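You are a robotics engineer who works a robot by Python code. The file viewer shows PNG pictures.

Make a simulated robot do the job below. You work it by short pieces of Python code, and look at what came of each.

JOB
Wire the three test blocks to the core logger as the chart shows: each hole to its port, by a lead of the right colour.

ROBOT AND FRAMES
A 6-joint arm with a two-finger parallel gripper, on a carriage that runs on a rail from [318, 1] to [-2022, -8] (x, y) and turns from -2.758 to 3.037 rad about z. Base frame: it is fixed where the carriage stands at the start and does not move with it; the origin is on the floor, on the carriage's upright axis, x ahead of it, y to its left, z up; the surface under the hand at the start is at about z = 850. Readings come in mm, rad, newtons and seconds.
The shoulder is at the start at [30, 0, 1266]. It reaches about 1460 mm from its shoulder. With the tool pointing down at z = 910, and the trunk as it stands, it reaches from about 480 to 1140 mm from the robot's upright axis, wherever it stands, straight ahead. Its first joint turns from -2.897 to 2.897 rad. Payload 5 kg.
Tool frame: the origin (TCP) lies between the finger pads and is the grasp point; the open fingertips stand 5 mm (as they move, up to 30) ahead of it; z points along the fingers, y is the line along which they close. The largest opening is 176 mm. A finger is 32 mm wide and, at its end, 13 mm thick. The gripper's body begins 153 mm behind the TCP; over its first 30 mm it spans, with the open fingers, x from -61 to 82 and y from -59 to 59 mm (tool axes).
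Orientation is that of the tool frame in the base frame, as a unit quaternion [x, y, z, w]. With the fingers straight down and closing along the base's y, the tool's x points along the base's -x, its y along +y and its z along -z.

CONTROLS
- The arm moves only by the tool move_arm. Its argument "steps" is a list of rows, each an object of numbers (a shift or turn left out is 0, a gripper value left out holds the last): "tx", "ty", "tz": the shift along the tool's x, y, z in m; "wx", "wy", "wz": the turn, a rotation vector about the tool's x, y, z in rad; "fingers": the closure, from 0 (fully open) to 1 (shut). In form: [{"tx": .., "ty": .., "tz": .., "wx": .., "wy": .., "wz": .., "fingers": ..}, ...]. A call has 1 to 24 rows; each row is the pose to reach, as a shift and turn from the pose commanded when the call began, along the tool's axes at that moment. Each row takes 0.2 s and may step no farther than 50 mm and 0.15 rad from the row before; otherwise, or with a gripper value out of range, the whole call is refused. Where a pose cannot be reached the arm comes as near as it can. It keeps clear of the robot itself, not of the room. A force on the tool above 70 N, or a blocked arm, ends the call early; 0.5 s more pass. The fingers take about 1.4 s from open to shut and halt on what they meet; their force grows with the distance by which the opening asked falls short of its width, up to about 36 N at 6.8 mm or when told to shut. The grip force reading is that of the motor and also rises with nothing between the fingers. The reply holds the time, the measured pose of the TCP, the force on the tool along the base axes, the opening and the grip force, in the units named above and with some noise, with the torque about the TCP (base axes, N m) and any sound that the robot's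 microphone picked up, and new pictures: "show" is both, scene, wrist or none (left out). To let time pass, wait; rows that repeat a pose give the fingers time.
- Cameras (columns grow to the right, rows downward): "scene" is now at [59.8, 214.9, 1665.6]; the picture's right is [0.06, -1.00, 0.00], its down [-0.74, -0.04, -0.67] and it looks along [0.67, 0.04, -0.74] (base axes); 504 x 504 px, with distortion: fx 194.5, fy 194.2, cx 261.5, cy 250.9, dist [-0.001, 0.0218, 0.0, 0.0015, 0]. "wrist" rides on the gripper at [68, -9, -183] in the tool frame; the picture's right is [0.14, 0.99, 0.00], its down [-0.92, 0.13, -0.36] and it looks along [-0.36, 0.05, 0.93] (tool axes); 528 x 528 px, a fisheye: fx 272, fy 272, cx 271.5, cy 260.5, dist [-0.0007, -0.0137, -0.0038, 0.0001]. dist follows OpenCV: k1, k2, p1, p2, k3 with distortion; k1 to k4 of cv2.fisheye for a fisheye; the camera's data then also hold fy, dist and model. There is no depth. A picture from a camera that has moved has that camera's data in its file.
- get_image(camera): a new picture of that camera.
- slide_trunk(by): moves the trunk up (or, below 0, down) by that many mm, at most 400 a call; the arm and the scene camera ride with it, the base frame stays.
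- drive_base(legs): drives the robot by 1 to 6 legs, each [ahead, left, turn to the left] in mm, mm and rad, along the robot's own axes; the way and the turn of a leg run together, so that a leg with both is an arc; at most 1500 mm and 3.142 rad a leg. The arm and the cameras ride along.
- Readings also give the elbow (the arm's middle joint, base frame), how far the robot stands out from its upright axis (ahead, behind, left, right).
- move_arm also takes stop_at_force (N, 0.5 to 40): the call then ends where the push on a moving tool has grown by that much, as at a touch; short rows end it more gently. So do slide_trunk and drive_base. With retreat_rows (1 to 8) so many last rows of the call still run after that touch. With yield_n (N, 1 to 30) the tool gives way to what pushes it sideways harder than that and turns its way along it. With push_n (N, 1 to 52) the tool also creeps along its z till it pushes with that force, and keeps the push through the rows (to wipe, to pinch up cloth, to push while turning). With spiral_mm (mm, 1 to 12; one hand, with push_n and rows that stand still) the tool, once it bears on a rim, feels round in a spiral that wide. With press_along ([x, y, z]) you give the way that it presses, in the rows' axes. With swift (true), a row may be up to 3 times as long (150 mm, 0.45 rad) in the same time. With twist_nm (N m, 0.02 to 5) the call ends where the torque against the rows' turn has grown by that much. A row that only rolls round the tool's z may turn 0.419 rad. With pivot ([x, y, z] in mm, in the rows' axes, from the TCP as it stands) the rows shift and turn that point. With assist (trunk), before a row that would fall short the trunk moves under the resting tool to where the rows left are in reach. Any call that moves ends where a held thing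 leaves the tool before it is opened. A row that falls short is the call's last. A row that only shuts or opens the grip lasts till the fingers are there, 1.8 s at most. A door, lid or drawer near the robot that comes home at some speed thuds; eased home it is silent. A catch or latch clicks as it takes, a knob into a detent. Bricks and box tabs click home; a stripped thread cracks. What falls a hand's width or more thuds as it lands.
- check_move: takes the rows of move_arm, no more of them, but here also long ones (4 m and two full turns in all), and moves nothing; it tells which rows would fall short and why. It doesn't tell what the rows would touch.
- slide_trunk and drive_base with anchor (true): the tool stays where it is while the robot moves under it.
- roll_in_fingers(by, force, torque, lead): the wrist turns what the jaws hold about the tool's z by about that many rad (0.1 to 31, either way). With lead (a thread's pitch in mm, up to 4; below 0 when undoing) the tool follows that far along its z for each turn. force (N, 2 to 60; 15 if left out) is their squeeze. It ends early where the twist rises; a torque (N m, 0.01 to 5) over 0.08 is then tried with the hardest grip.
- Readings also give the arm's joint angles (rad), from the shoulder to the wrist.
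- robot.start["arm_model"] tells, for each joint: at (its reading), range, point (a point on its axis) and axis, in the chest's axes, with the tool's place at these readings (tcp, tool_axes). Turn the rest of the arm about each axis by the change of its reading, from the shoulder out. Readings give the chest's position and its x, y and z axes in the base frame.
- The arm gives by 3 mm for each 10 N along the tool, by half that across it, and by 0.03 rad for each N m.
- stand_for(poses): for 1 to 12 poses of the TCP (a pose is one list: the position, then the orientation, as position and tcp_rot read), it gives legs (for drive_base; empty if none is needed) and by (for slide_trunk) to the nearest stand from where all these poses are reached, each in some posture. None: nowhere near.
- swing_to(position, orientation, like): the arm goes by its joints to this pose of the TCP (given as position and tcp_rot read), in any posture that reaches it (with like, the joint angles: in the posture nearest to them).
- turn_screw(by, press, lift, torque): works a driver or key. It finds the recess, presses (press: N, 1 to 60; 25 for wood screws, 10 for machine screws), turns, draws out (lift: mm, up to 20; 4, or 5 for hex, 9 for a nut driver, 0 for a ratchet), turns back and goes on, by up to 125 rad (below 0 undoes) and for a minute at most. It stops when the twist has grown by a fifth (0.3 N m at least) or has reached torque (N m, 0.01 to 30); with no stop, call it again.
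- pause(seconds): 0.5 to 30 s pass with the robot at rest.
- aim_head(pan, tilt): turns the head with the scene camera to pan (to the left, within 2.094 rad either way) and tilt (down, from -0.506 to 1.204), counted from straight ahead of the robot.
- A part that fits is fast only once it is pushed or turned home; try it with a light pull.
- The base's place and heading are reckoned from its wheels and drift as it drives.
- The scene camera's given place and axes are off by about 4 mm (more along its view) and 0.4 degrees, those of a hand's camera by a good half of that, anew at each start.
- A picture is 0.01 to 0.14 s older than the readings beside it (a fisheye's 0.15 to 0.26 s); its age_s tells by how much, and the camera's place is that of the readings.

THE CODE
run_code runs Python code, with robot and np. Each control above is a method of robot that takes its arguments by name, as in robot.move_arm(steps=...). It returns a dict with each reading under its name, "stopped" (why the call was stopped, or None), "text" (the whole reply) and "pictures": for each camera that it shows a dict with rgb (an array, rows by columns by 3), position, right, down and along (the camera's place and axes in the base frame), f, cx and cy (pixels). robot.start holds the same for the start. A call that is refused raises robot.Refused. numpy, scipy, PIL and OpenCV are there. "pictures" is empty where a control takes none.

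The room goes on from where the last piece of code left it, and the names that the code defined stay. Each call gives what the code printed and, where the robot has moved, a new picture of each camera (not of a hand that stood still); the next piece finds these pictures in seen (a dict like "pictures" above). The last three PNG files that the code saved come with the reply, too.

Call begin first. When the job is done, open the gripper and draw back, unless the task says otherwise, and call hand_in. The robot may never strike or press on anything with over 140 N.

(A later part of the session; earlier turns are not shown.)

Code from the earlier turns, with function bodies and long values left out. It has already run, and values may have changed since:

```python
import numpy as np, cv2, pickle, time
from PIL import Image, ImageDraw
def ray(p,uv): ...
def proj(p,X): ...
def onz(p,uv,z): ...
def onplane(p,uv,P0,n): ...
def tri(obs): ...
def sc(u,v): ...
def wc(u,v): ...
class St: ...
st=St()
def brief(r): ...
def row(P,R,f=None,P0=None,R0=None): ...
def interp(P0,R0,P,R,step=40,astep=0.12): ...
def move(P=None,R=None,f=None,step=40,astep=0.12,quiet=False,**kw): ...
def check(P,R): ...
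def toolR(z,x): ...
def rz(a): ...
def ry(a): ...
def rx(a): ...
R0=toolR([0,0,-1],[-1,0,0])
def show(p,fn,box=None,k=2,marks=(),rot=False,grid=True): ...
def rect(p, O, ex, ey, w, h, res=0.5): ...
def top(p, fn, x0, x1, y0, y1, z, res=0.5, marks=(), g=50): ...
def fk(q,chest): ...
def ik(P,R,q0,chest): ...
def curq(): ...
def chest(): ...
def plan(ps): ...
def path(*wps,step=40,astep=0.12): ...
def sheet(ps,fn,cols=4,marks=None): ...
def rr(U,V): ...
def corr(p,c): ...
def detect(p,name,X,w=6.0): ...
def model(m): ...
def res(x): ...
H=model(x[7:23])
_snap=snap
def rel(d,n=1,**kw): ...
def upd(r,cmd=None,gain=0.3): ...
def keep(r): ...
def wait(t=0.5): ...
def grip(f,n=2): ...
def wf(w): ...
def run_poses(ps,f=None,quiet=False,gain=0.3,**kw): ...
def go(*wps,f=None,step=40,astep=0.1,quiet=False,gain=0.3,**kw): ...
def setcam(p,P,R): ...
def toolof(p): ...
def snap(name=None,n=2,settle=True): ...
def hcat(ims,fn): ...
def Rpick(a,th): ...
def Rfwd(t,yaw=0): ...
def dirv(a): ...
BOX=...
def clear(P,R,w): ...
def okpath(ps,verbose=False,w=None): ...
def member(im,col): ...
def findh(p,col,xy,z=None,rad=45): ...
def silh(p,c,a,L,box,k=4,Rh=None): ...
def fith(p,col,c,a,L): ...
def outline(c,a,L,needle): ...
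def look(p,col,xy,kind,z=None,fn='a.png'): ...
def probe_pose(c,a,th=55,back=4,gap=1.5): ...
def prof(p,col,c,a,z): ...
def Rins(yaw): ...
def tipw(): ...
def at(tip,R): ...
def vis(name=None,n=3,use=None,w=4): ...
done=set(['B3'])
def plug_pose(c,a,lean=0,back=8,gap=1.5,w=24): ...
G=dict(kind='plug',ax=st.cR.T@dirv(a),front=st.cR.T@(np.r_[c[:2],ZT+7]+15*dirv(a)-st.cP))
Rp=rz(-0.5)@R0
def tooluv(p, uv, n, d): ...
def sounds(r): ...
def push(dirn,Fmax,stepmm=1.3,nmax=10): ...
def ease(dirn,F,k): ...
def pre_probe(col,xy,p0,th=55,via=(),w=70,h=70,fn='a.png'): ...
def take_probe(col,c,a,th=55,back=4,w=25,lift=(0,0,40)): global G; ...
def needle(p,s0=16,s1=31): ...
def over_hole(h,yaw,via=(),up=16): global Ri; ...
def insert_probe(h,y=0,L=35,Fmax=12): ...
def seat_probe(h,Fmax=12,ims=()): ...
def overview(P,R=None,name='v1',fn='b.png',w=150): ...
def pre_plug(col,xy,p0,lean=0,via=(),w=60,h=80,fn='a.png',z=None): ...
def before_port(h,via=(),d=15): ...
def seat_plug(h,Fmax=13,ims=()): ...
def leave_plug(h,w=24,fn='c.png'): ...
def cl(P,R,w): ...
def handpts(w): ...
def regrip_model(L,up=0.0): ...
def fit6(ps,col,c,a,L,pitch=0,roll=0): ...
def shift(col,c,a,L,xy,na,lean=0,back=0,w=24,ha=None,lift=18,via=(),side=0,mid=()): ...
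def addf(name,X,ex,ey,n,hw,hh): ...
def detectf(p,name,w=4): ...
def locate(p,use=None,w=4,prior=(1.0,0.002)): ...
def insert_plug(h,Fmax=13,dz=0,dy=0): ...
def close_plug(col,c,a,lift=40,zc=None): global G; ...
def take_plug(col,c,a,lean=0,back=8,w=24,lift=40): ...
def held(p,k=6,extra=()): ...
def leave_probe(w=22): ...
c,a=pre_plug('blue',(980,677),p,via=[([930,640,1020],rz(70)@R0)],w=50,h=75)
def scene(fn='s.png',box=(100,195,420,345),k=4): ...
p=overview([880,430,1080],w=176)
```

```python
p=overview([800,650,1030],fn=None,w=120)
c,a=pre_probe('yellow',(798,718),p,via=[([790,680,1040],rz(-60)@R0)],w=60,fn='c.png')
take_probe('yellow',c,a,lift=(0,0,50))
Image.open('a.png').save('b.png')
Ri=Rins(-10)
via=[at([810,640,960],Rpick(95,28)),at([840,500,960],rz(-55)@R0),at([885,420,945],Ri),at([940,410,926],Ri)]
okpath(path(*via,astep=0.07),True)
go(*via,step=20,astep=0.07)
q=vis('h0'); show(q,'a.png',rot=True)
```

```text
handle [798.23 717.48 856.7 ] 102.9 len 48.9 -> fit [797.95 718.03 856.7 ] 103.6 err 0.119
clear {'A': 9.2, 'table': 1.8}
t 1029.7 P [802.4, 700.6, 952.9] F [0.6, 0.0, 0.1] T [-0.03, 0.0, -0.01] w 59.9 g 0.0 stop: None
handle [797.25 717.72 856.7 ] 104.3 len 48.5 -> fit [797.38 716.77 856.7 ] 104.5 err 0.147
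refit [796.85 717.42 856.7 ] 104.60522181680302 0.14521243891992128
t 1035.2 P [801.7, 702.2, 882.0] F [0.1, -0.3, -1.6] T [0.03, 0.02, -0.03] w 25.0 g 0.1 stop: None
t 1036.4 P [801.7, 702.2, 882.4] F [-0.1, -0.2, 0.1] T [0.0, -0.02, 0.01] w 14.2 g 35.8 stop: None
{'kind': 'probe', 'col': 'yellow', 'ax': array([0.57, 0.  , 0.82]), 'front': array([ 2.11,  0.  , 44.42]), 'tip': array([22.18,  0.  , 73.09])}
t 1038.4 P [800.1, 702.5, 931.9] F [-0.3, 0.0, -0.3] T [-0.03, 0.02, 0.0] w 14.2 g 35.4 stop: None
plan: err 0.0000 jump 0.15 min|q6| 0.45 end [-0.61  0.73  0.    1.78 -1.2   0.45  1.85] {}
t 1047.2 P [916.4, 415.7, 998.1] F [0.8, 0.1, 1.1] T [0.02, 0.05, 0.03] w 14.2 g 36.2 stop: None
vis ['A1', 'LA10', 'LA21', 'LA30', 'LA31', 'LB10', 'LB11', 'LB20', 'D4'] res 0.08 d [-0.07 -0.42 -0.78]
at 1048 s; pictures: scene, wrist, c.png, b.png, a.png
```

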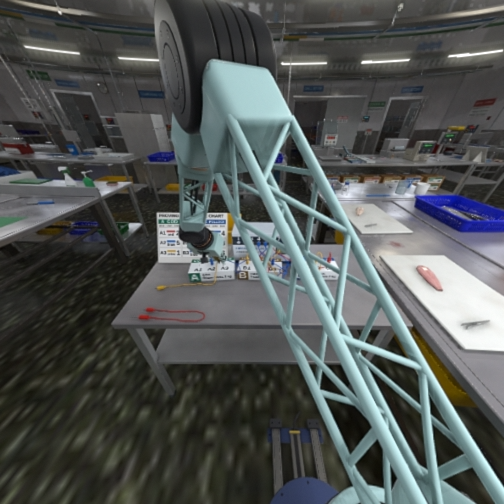

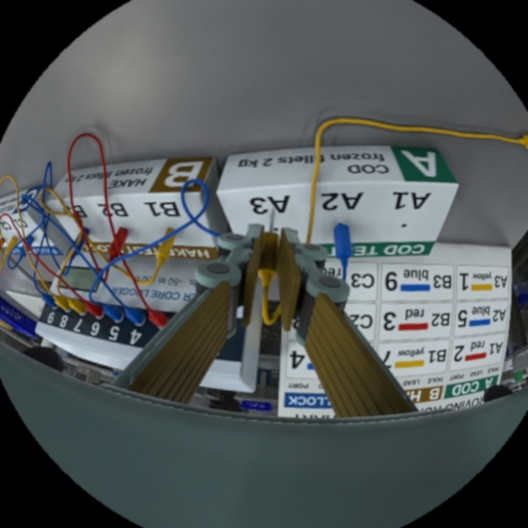

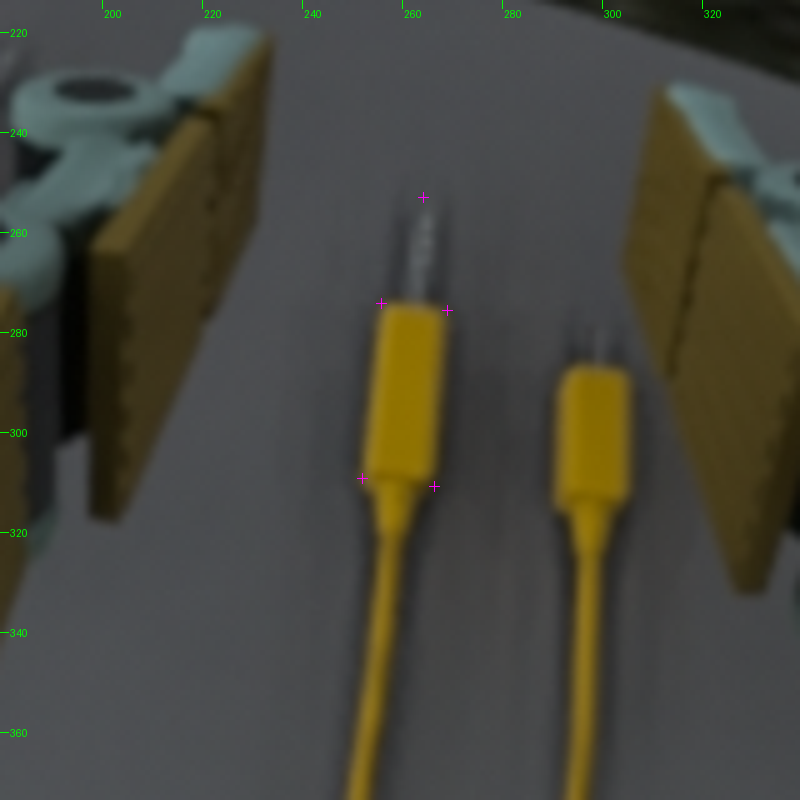

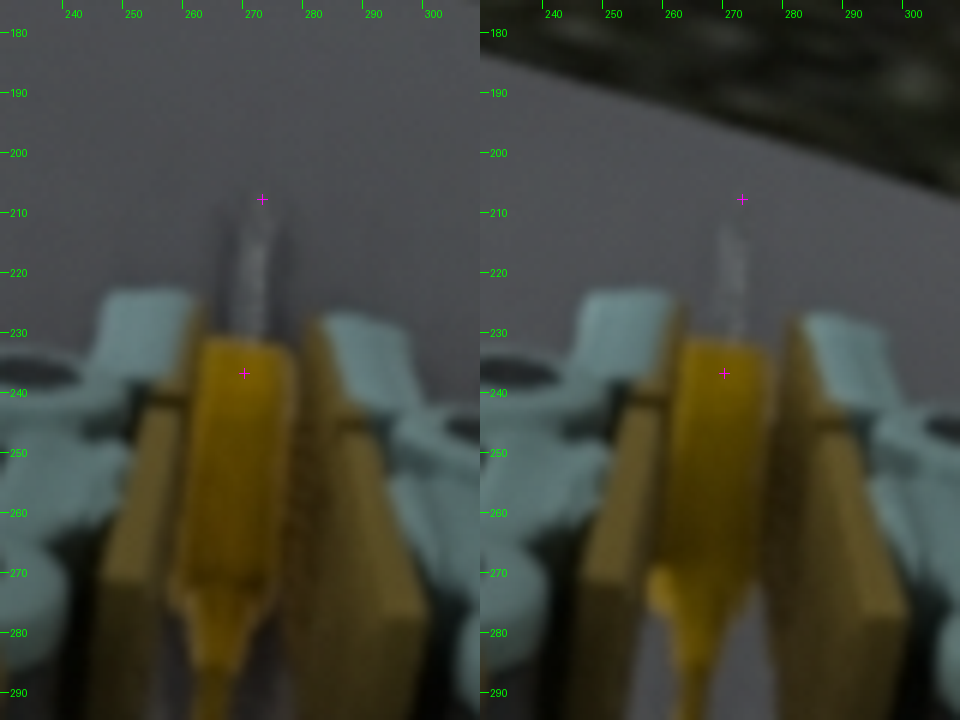

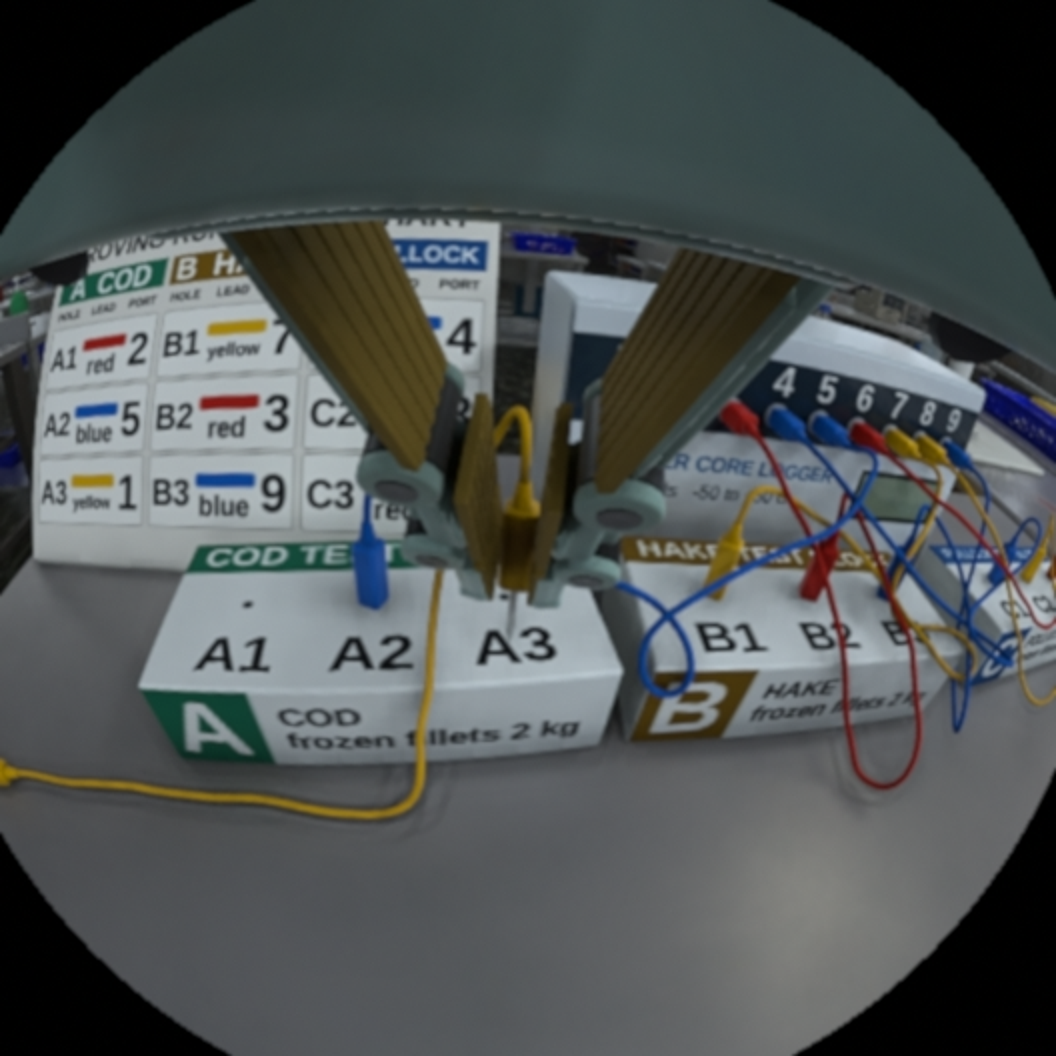

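```python
go(at(H['A3']+[4,0,9],Ri),step=4,stop_at_force=3.5,gain=0)
go(at(H['A3']+[0,0,11],Ri),step=4,gain=0)
brief(wait(1))
q=vis('h1'); y,L,o=needle(q); print(y,L,o[:,1],o[:,2].round())
show(q,'b.png',box=(170,140,370,340),k=5,marks=[proj(q,tipw()),proj(q,H['A3'])]);
```

```text
t 1050.6 P [961.6, 413.4, 996.9] F [0.1, 0.2, 0.0] T [0.02, 0.03, 0.01] w 14.2 g 35.5 stop: None
t 1051.3 P [958.4, 413.3, 999.5] F [0.0, -0.1, 0.2] T [0.02, -0.03, 0.02] w 14.2 g 35.9 stop: None
t 1052.3 P [958.5, 413.3, 999.2] F [0.3, -0.2, -0.1] T [0.03, 0.0, -0.03] w 14.2 g 35.2 stop: None
vis ['A1', 'A3', 'LA10', 'LA21', 'LA30', 'LA31', 'LB10', 'LB11', 'LB20', 'D3', 'D4', 'D5'] res 0.07 d [-0.47 -0.14  1.21]
-0.01739616870519133 36.6 [-4.68 -0.82  4.32  0.81 -0.13 -0.02  0.02  0.01 -0.06 -0.14] [ 4.  8.  7.  6. 30. 36. 35. 36. 37. 39.]
at 1053 s; pictures: scene, wrist, b.png
```

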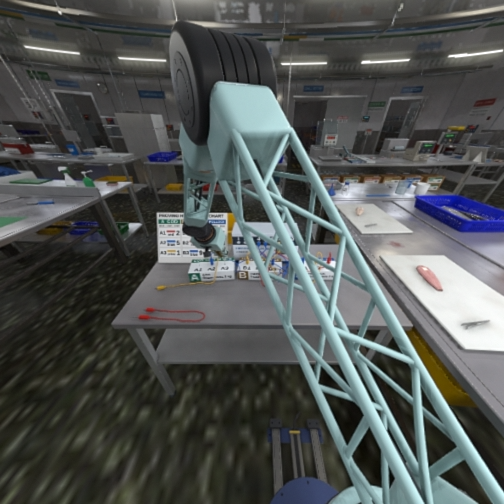

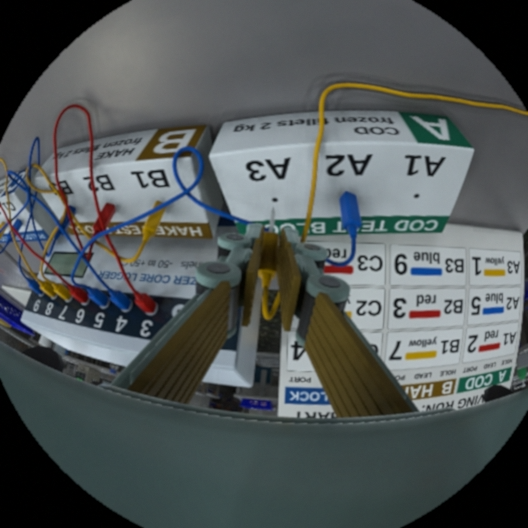

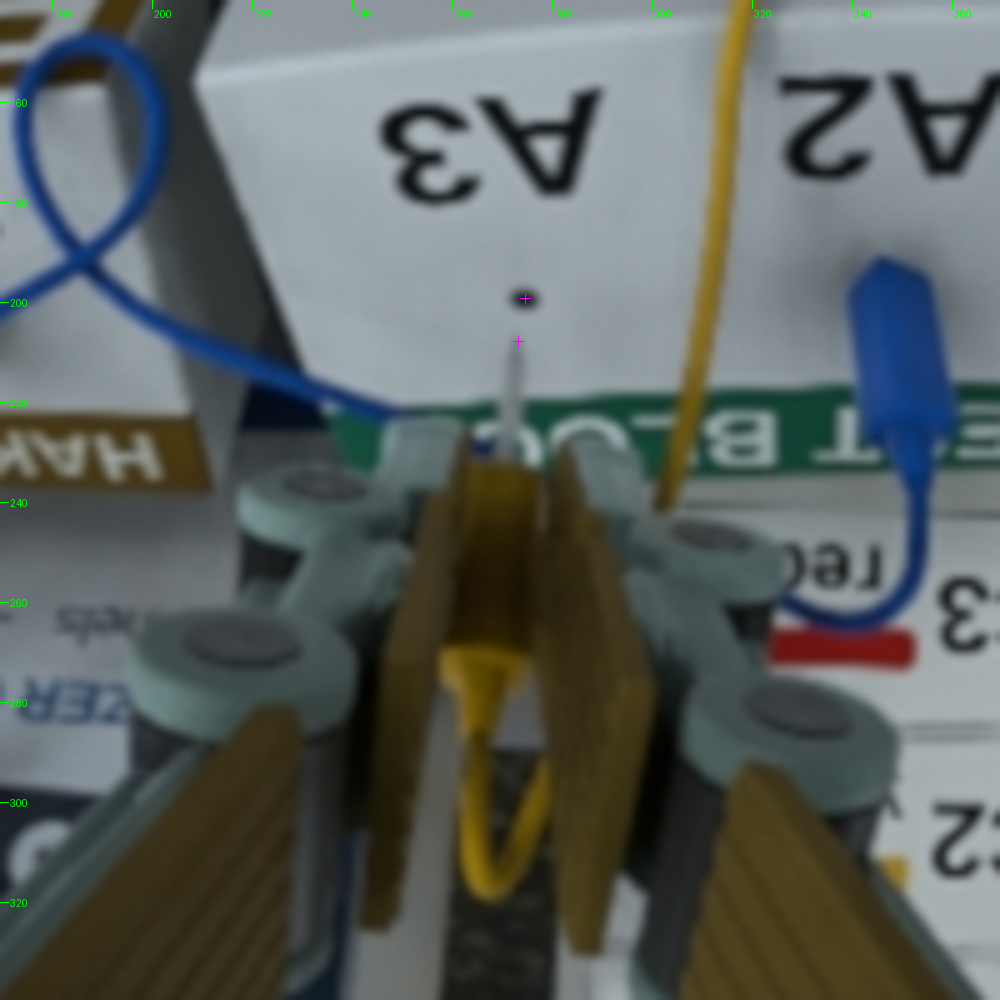

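```python
ims=[]; vs=[]
for d in([-14,0,11],[-14,0,24],[0,0,11],[8,0,4]):
    go(at(H['A3']+d,Ri),step=4,gain=0,quiet=True,stop_at_force=3.5); wait(1)
    q=vis(); vs.append(q); ims.append(show(q,None,box=(210,180,310,260),k=8))
hcat(ims[:2],'a.png'); hcat(ims[2:],'b.png')
```

```text
vis ['A1', 'LA10', 'LA21', 'LA30', 'LA31', 'LB10', 'LB11', 'LB20', 'D3', 'D4', 'D5'] res 0.07 d [ 1.04 -0.2   0.51]
vis ['A1', 'A3', 'LA10', 'LA21', 'LA30', 'LA31', 'LB10', 'LB11', 'LB20', 'D3', 'D4', 'D5'] res 0.06 d [-0.71 -0.43 -0.78]
vis ['A1', 'A3', 'LA10', 'LA21', 'LA30', 'LA31', 'LB10', 'LB11', 'LB20', 'D3', 'D4', 'D5'] res 0.06 d [0.05 0.79 0.44]
vis ['A1', 'A3', 'LA10', 'LA21', 'LA30', 'LA31', 'LB10', 'LB11', 'LB20', 'D3', 'D4', 'D5', 'D6'] res 0.07 d [ 0.16 -0.13 -0.44]
at 1064 s; pictures: scene, wrist, a.png, b.png
```

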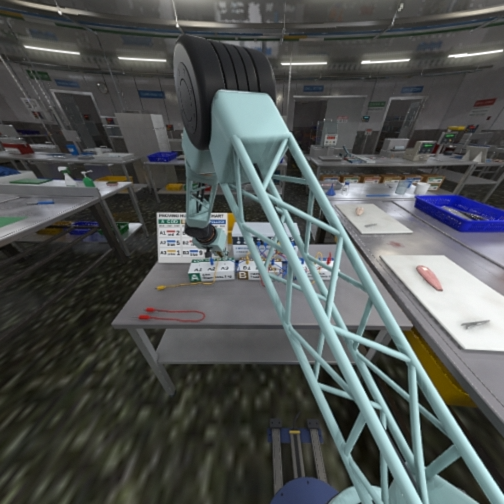

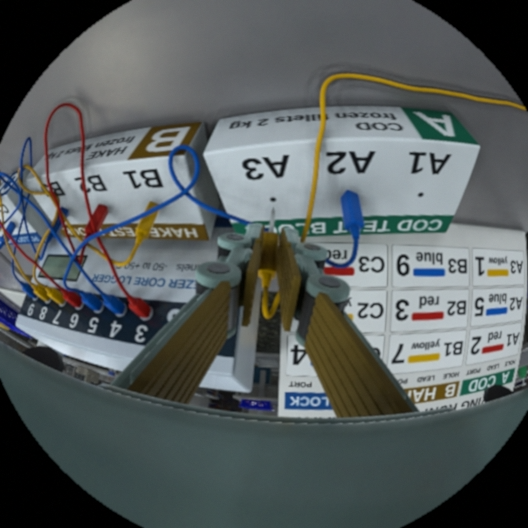

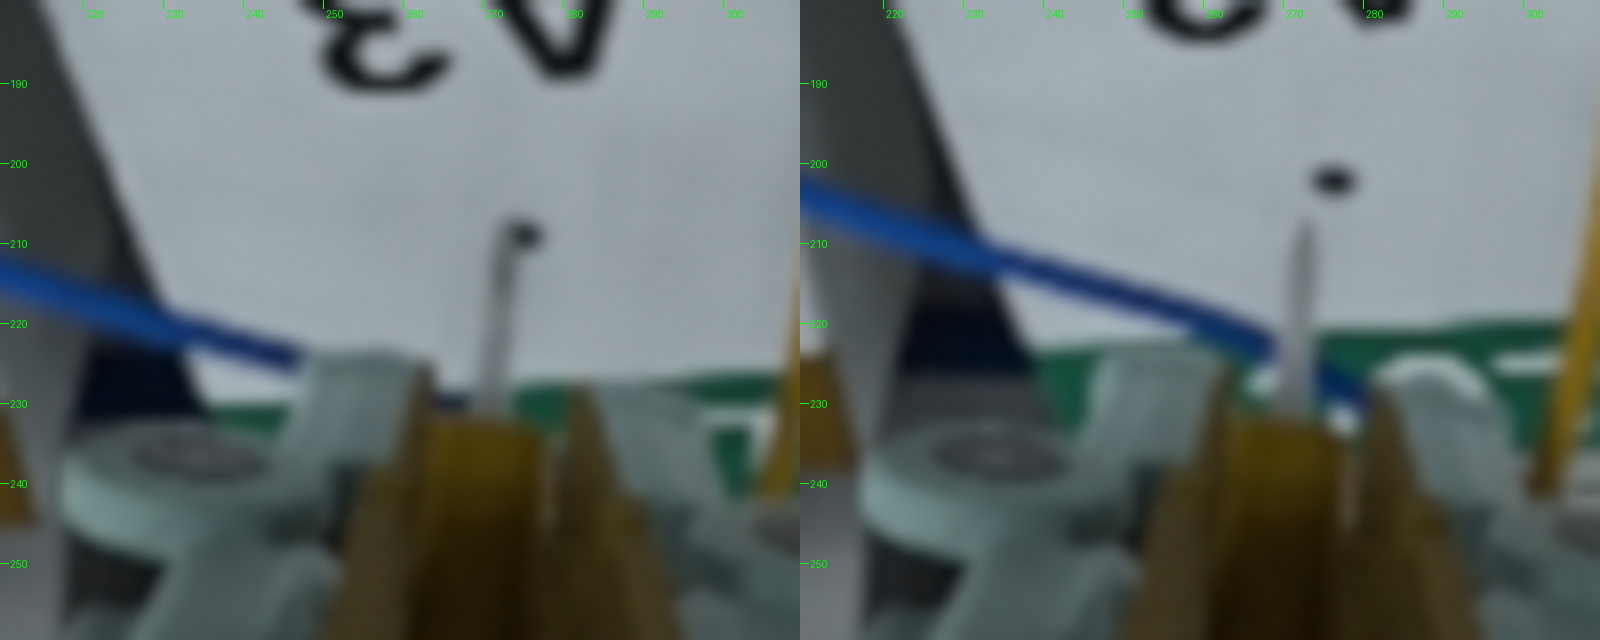

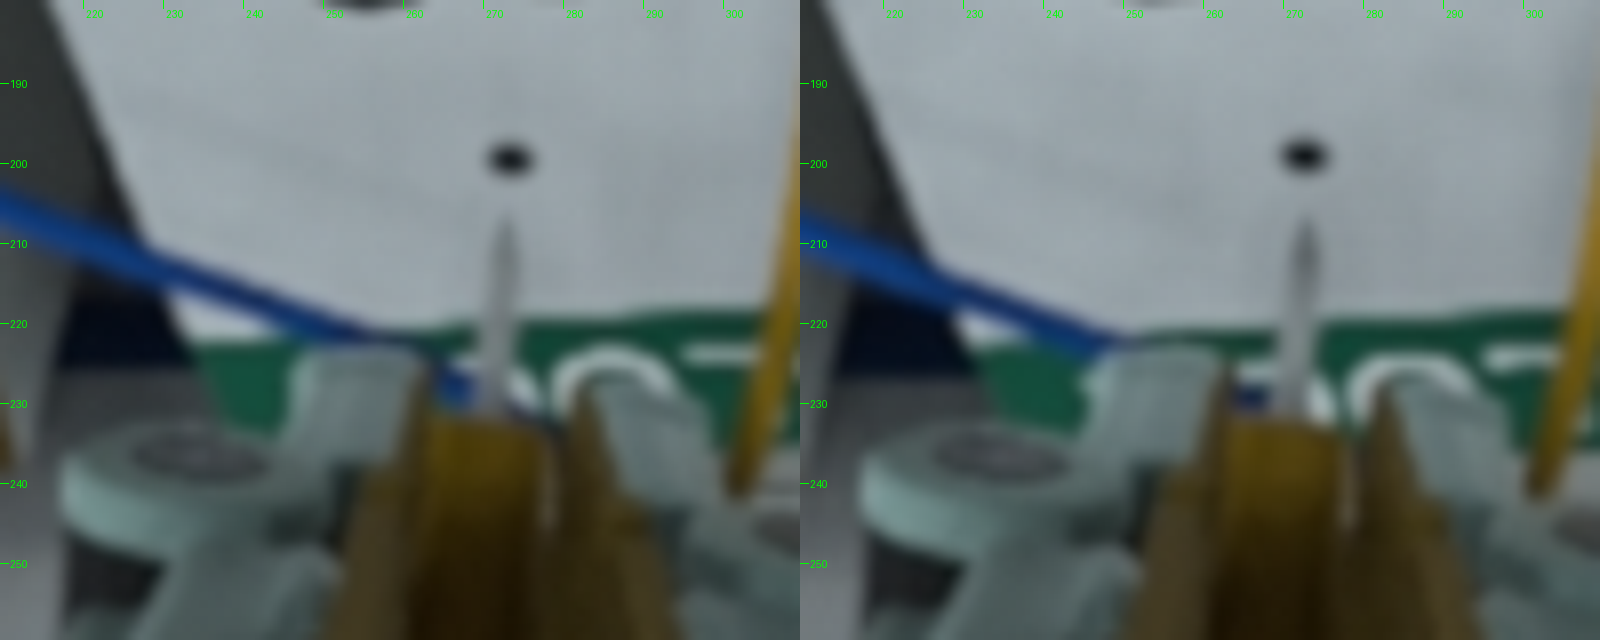

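```python
regrip_model(36.6,0.3); G['tip']=G['front']+34.7*G['ax']
go(at(H['A3']+[-12,0,14],Ri),at(H['A3']+[-42,0,14],Ri),step=6,gain=0,quiet=True); wait(1)
q=vis(); i0=show(q,None,box=(210,180,310,260),k=6)
go(at(H['A3']+[-42,0,2.8],Ri),step=3,gain=0,stop_at_force=3); q=vis(); print(tipw()-H['A3'])
go(at(H['A3']+[0,0,2.8],Ri),step=4,gain=0,stop_at_force=3); wait(1)
q=vis(); print(tipw()-H['A3']); i1=show(q,None,box=(210,180,310,260),k=6,marks=[proj(q,tipw()),proj(q,H['A3'])])
hcat([i0,i1],'a.png'); show(q,'b.png',box=(170,140,370,340),k=5);
```

```text
vis ['A1', 'LA10', 'LA21', 'LA30', 'LA31', 'LB10', 'LB11', 'LB20', 'D4'] res 0.08 d [-0.35 -0.31  0.19]
t 1068.8 P [917.1, 412.2, 991.1] F [0.4, -0.2, -0.1] T [-0.04, 0.02, -0.01] w 14.2 g 35.4 stop: None
vis ['A1', 'LA10', 'LA21', 'LA30', 'LA31', 'LB10', 'LB11', 'LB20', 'D4'] res 0.09 d [ 0.49 -0.21  0.2 ]
[-41.46  -0.29   3.02]
t 1071.9 P [958.8, 412.9, 991.8] F [-1.1, 0.0, -0.4] T [0.01, 0.04, 0.05] w 14.2 g 35.8 stop: None
vis ['A1', 'A3', 'LA10', 'LA21', 'LA30', 'LA31', 'LB10', 'LB11', 'LB20', 'D3', 'D4', 'D5', 'D6'] res 0.08 d [-0.05 -0.34 -0.03]
[-0.01 -0.46  2.79]
at 1073 s; pictures: scene, wrist, a.png, b.png
```

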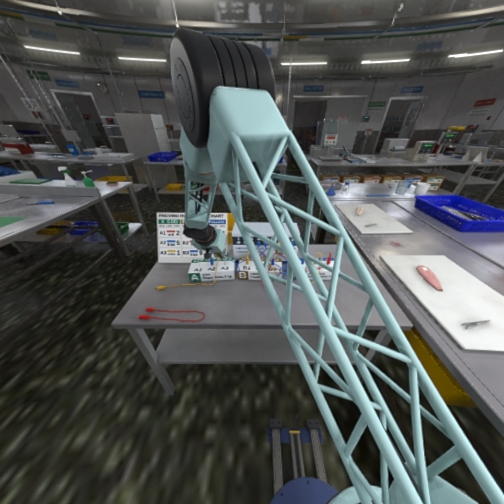

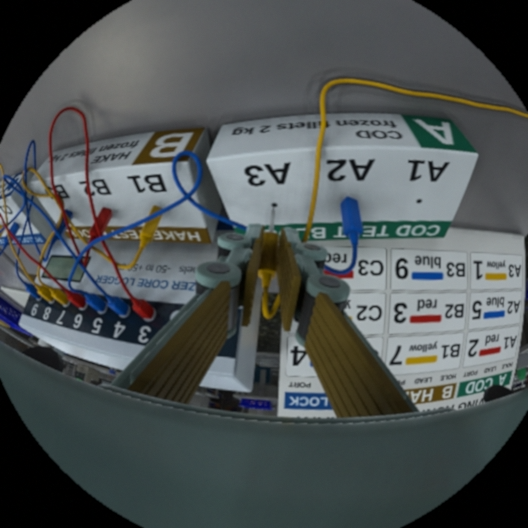

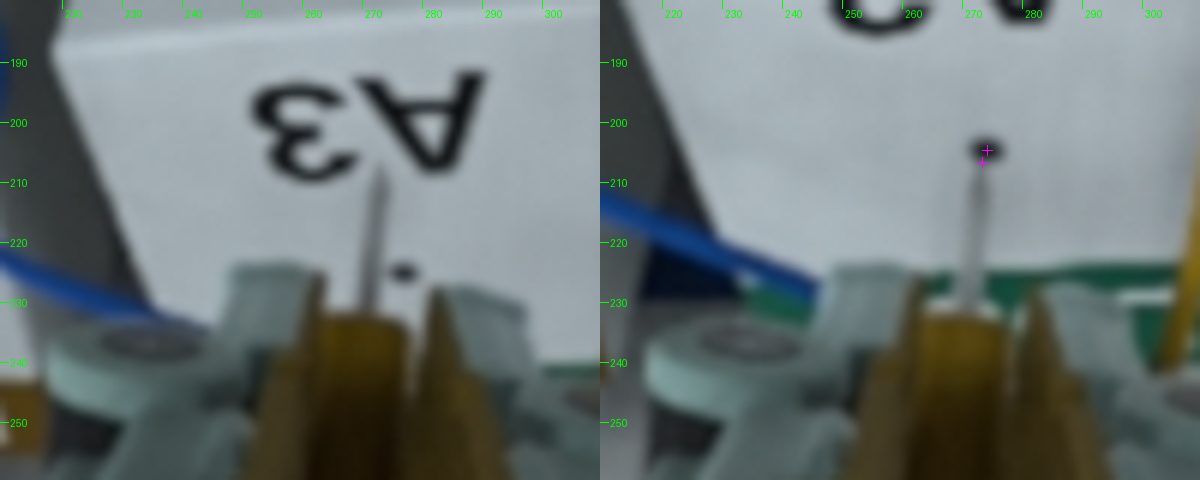

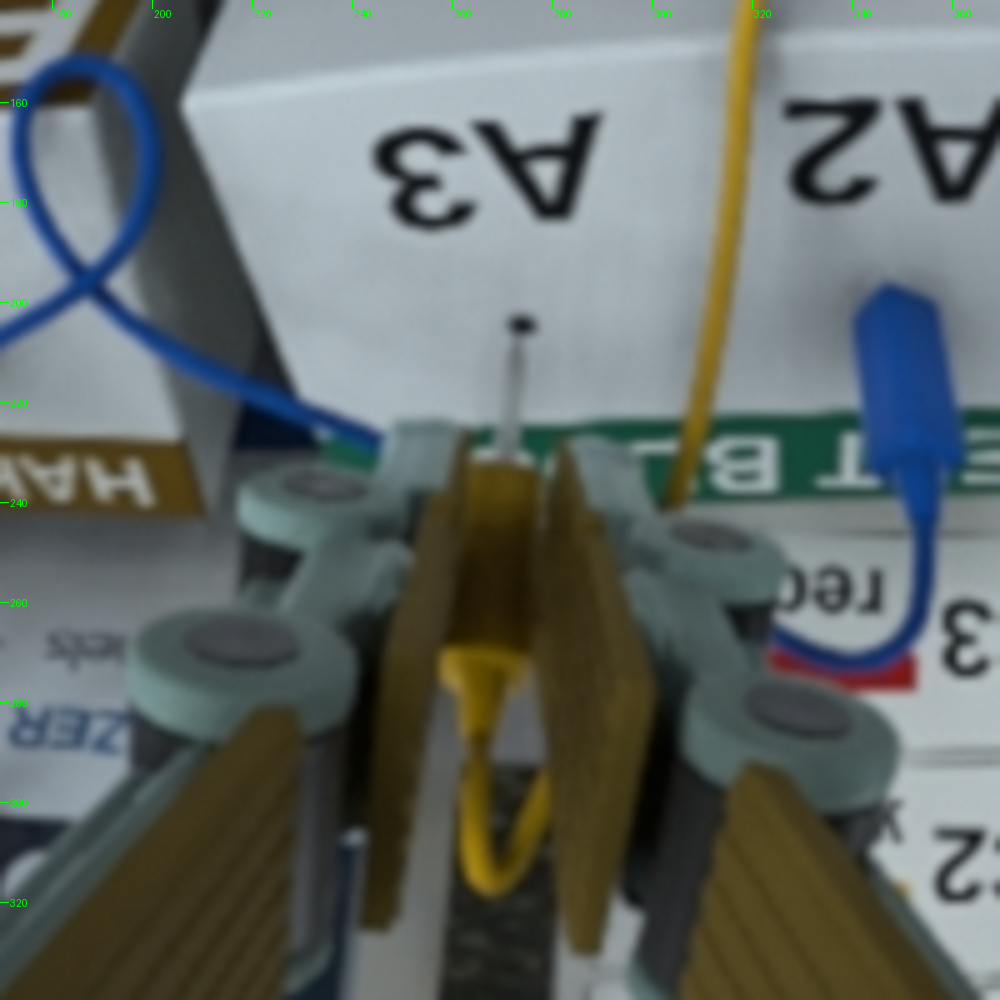

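```python
done.add('A3')
move(*at(H['A3']+[0,0,-8],Ri),step=1.5,stop_at_force=4,gain=0,quiet=True)
r=wait(0.6); q=vis('h3'); print('tip-hole',tipw()-H['A3'],r['contact_force']); i2=held(q,6,[H['A3']]); i2.save('a.png')
assert (tipw()-H['A3'])[2]<-3.5
seat_probe('A3',12,[i2])
leave_probe()
```

```text
vis ['A1', 'LA10', 'LA21', 'LA30', 'LA31', 'LB10', 'LB11', 'LB20', 'D3', 'D4', 'D5', 'D6'] res 0.06 d [-0.84  0.41 -0.73]
tip-hole [-0.84  0.3  -8.73] [-0.6, -0.2, -0.1]
  push 1.3 [-4.6 -3.6  7.7] [957.9, 413.5, 956.7] []
  push 2.6 [-3.4 -3.8  5.4] [957.6, 414.3, 954.7] ['heard: snap']
  push 3.9 [-5.2 -4.   7.6] [957.6, 414.9, 954.7] []
  push 5.2 [-4.9 -3.6 11. ] [957.8, 414.9, 954.7] []
  push 6.5 [-6.  -4.3 13.4] [957.7, 415.0, 954.7] []
seated tip-hole [ -0.41   0.42 -34.14] 11
  eased [-5.2, -3.5, 6.9] []
t 1092.2 P [918.7, 421.1, 1009.0] F [-1.2, -0.2, -0.3] T [0.03, -0.04, 0.01] w 22.0 g 0.1 stop: None
at 1093 s; pictures: scene, wrist, a.png, c.png
```

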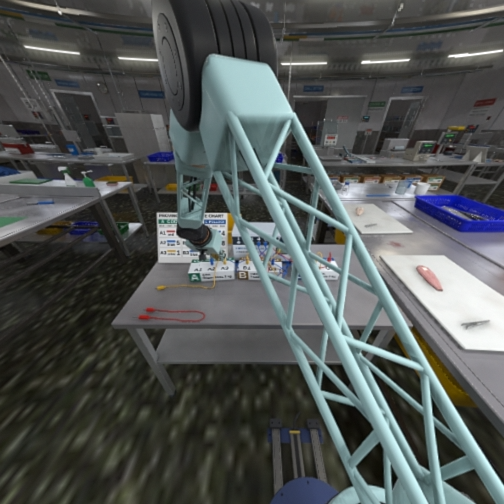

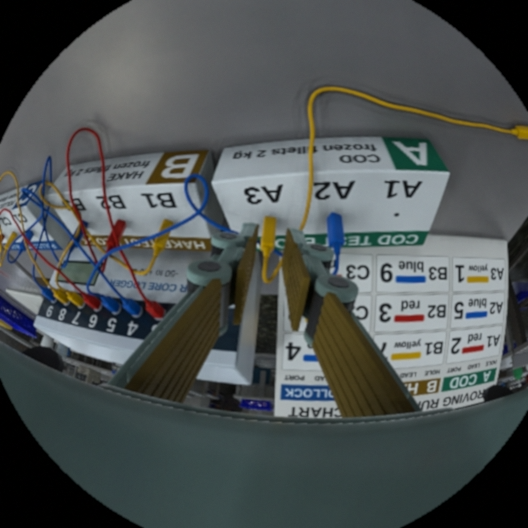

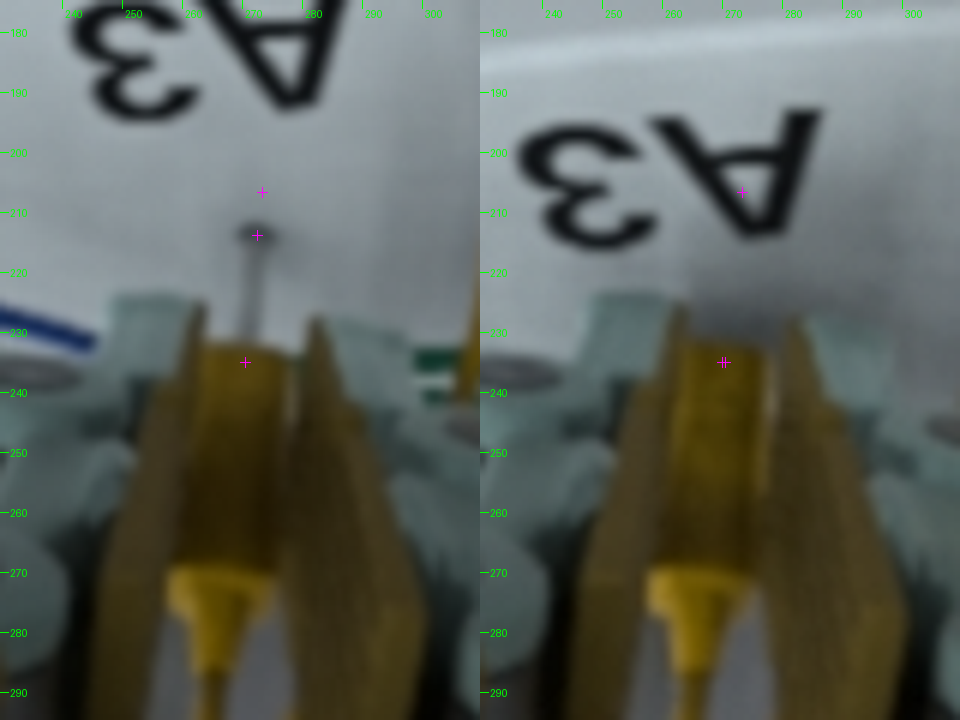

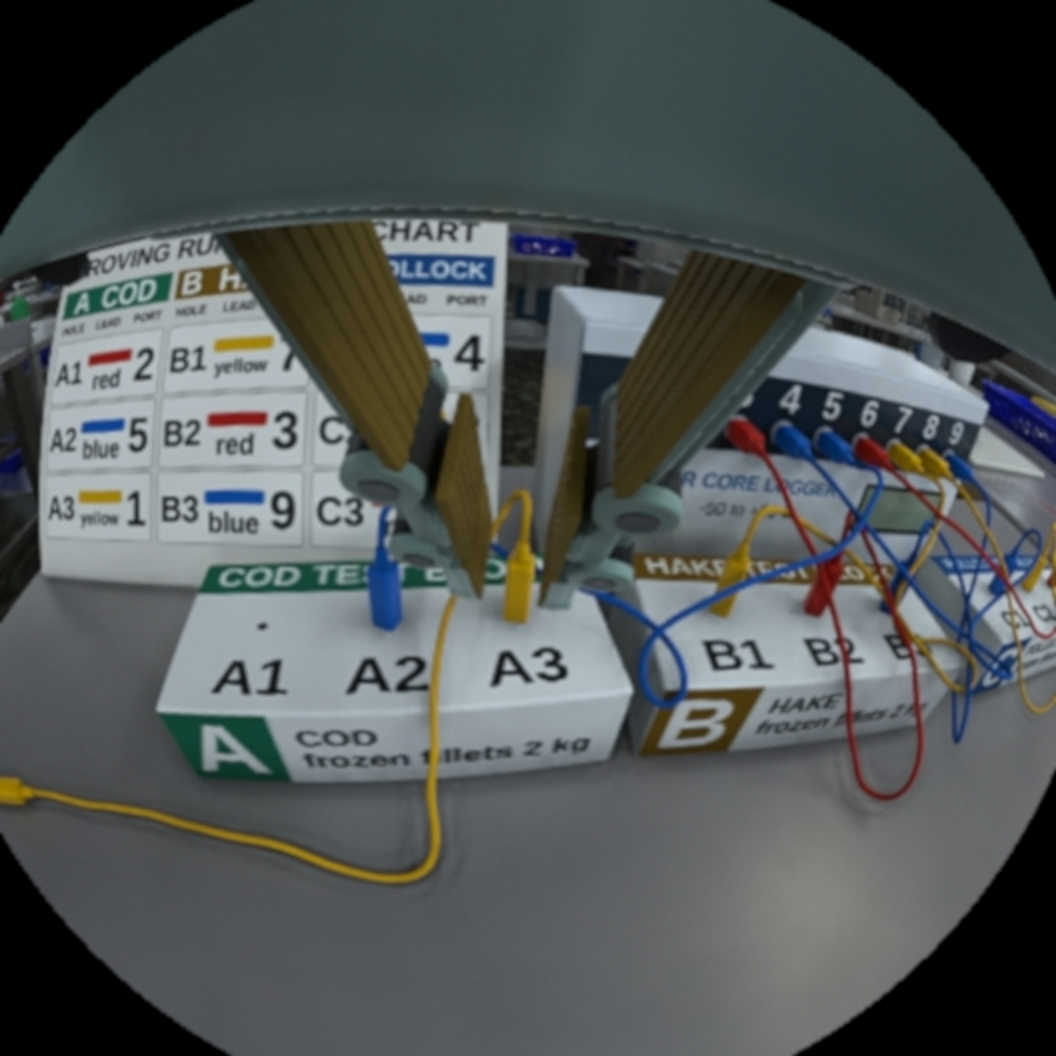

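```python
import inspect
go((st.cP+[-30,0,60],None))
go(([850,560,1090],R0))
p=overview([790,690,1040],fn='b.png',w=170)
show(p,'a.png',rot=True)
```

```text
t 1093.6 P [889.4, 421.4, 1070.0] F [-0.2, -0.5, -1.2] T [-0.07, 0.0, -0.07] w 22.0 g 0.1 stop: None
t 1095.6 P [851.4, 558.9, 1088.8] F [0.7, -0.5, 0.5] T [0.01, 0.05, 0.0] w 22.0 g 0.1 stop: None
at 1099 s; pictures: scene, wrist, b.png, a.png
```

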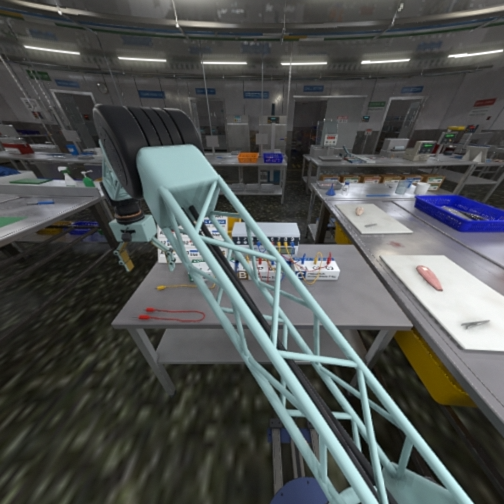

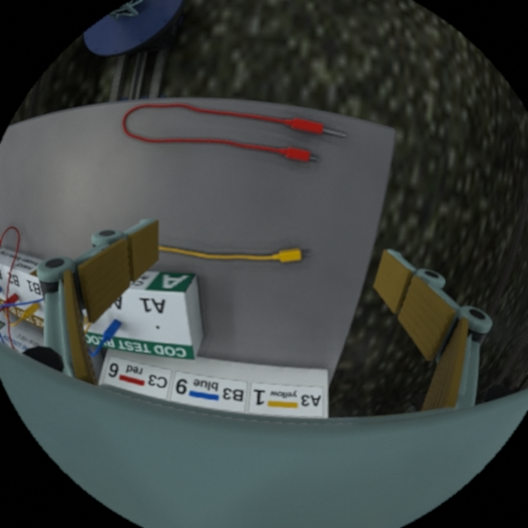

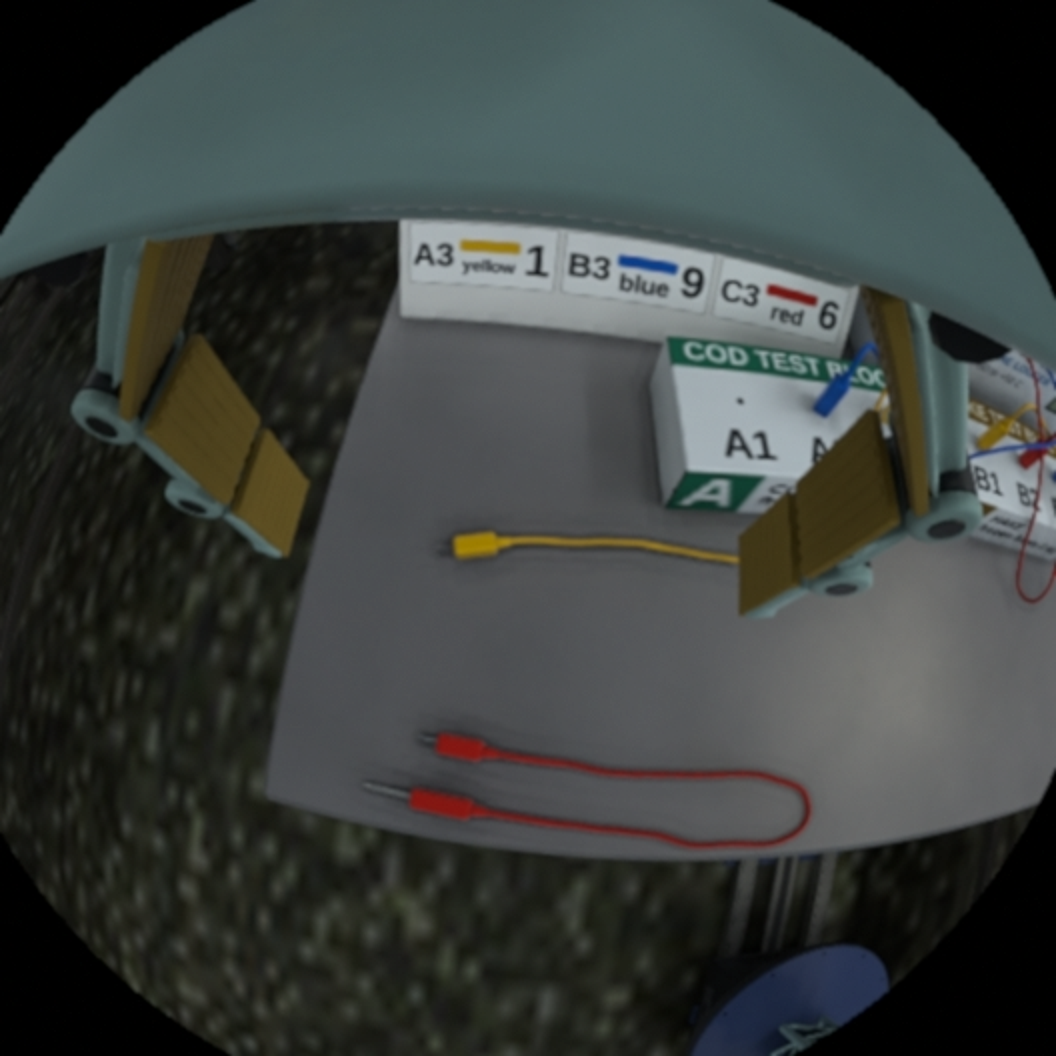

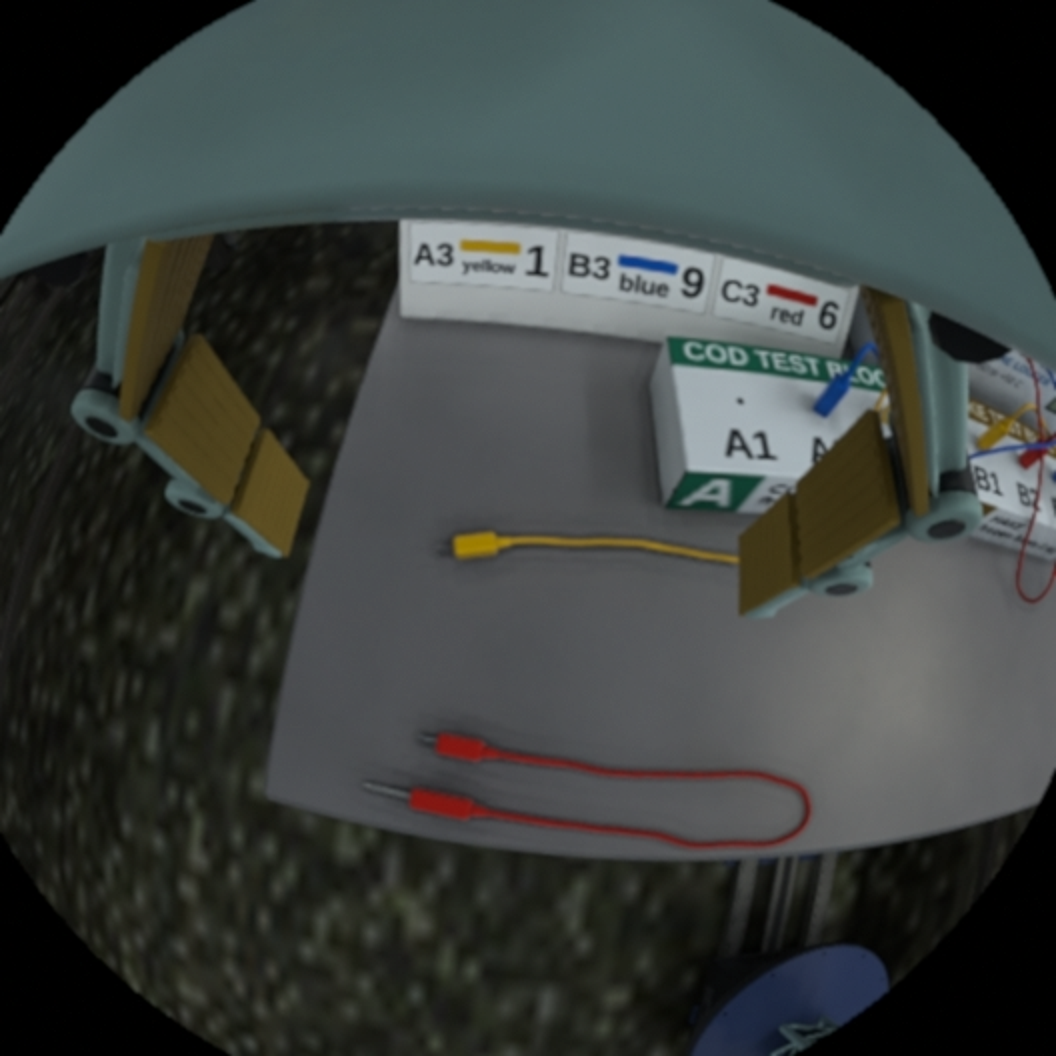

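```python
xy=onz(p,rr(476,545),856.7) if False else None
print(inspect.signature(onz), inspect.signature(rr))
try:
    xy=onz(p,rr(476,545),856.7)
except Exception as e:
    print(e); xy=onz(p,*rr(476,545),856.7)
print(xy)
c,a=pre_plug('yellow',np.array(xy).ravel()[:2],p,via=[([830,700,1040],rz(80)@R0)])
print(c,a)
```

```text
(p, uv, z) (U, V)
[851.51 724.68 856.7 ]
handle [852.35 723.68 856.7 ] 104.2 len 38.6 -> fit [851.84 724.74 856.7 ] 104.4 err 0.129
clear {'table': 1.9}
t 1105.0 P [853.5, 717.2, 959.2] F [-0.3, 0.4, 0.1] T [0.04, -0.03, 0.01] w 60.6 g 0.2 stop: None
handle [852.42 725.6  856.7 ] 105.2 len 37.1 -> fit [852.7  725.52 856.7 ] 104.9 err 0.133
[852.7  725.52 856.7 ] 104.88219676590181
at 1105 s; pictures: scene, wrist, a.png
```

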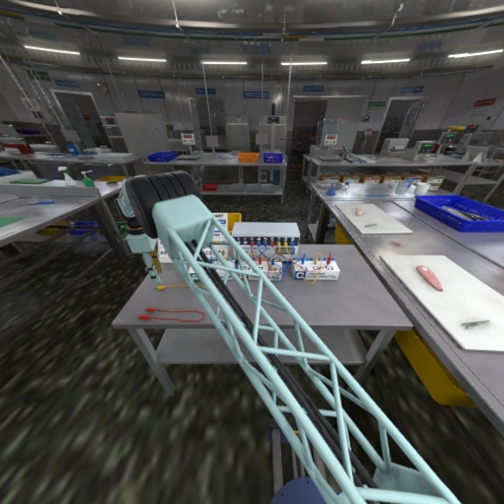

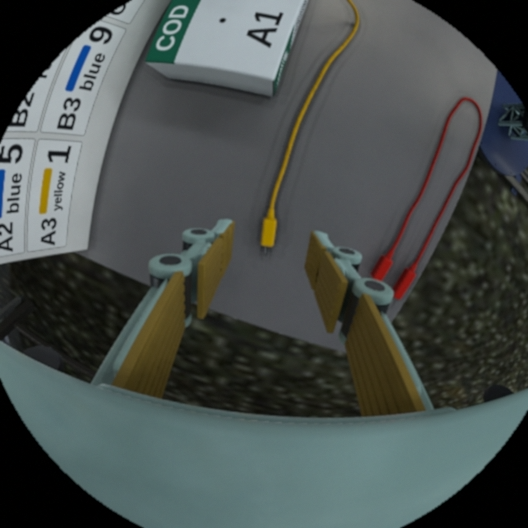

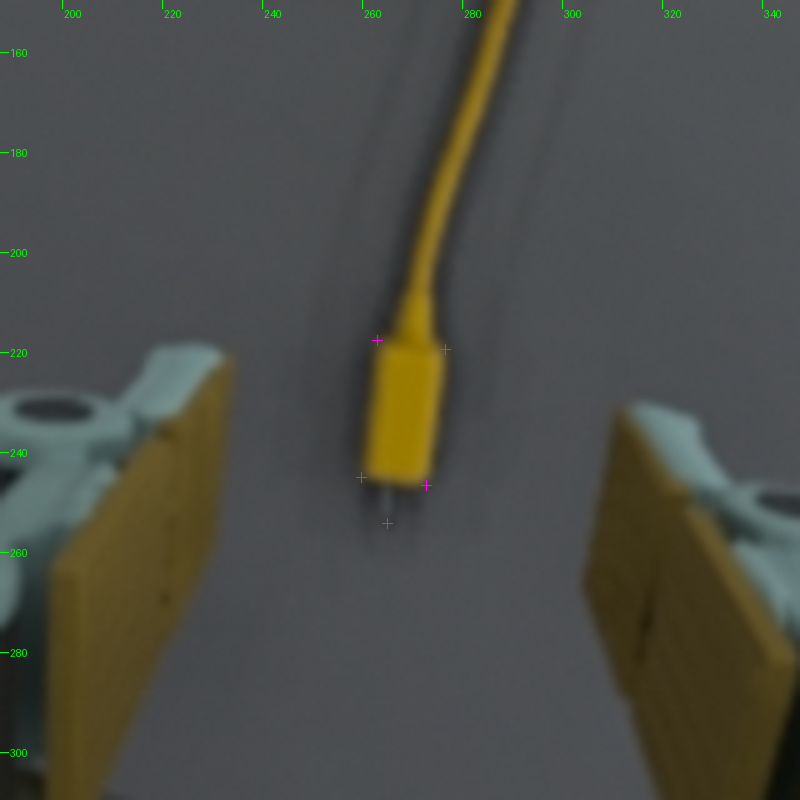

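```python
take_plug('yellow',c,a)
```

```text
vis rejected
vis [] res 0.00 d [ 0.  0. -0.]
refit [852.34 725.66 856.7 ] 104.8570930781337 0.13810613142482195
t 1111.1 P [855.0, 718.9, 878.2] F [0.0, 0.4, -0.2] T [0.0, 0.03, 0.04] w 23.3 g 0.0 stop: None
vis rejected
vis [] res 0.00 d [ 0.  0. -0.]
z 879.0
t 1112.5 P [855.0, 718.9, 878.2] F [-0.2, 0.6, 0.0] T [-0.04, -0.01, 0.0] w 13.7 g 35.6 stop: None
[-22.71  -0.32  22.3 ]
t 1114.3 P [854.7, 719.3, 919.7] F [-0.4, -0.5, 0.1] T [0.0, 0.01, 0.0] w 13.7 g 35.4 stop: None
at 1115 s; pictures: scene, wrist, b.png
```

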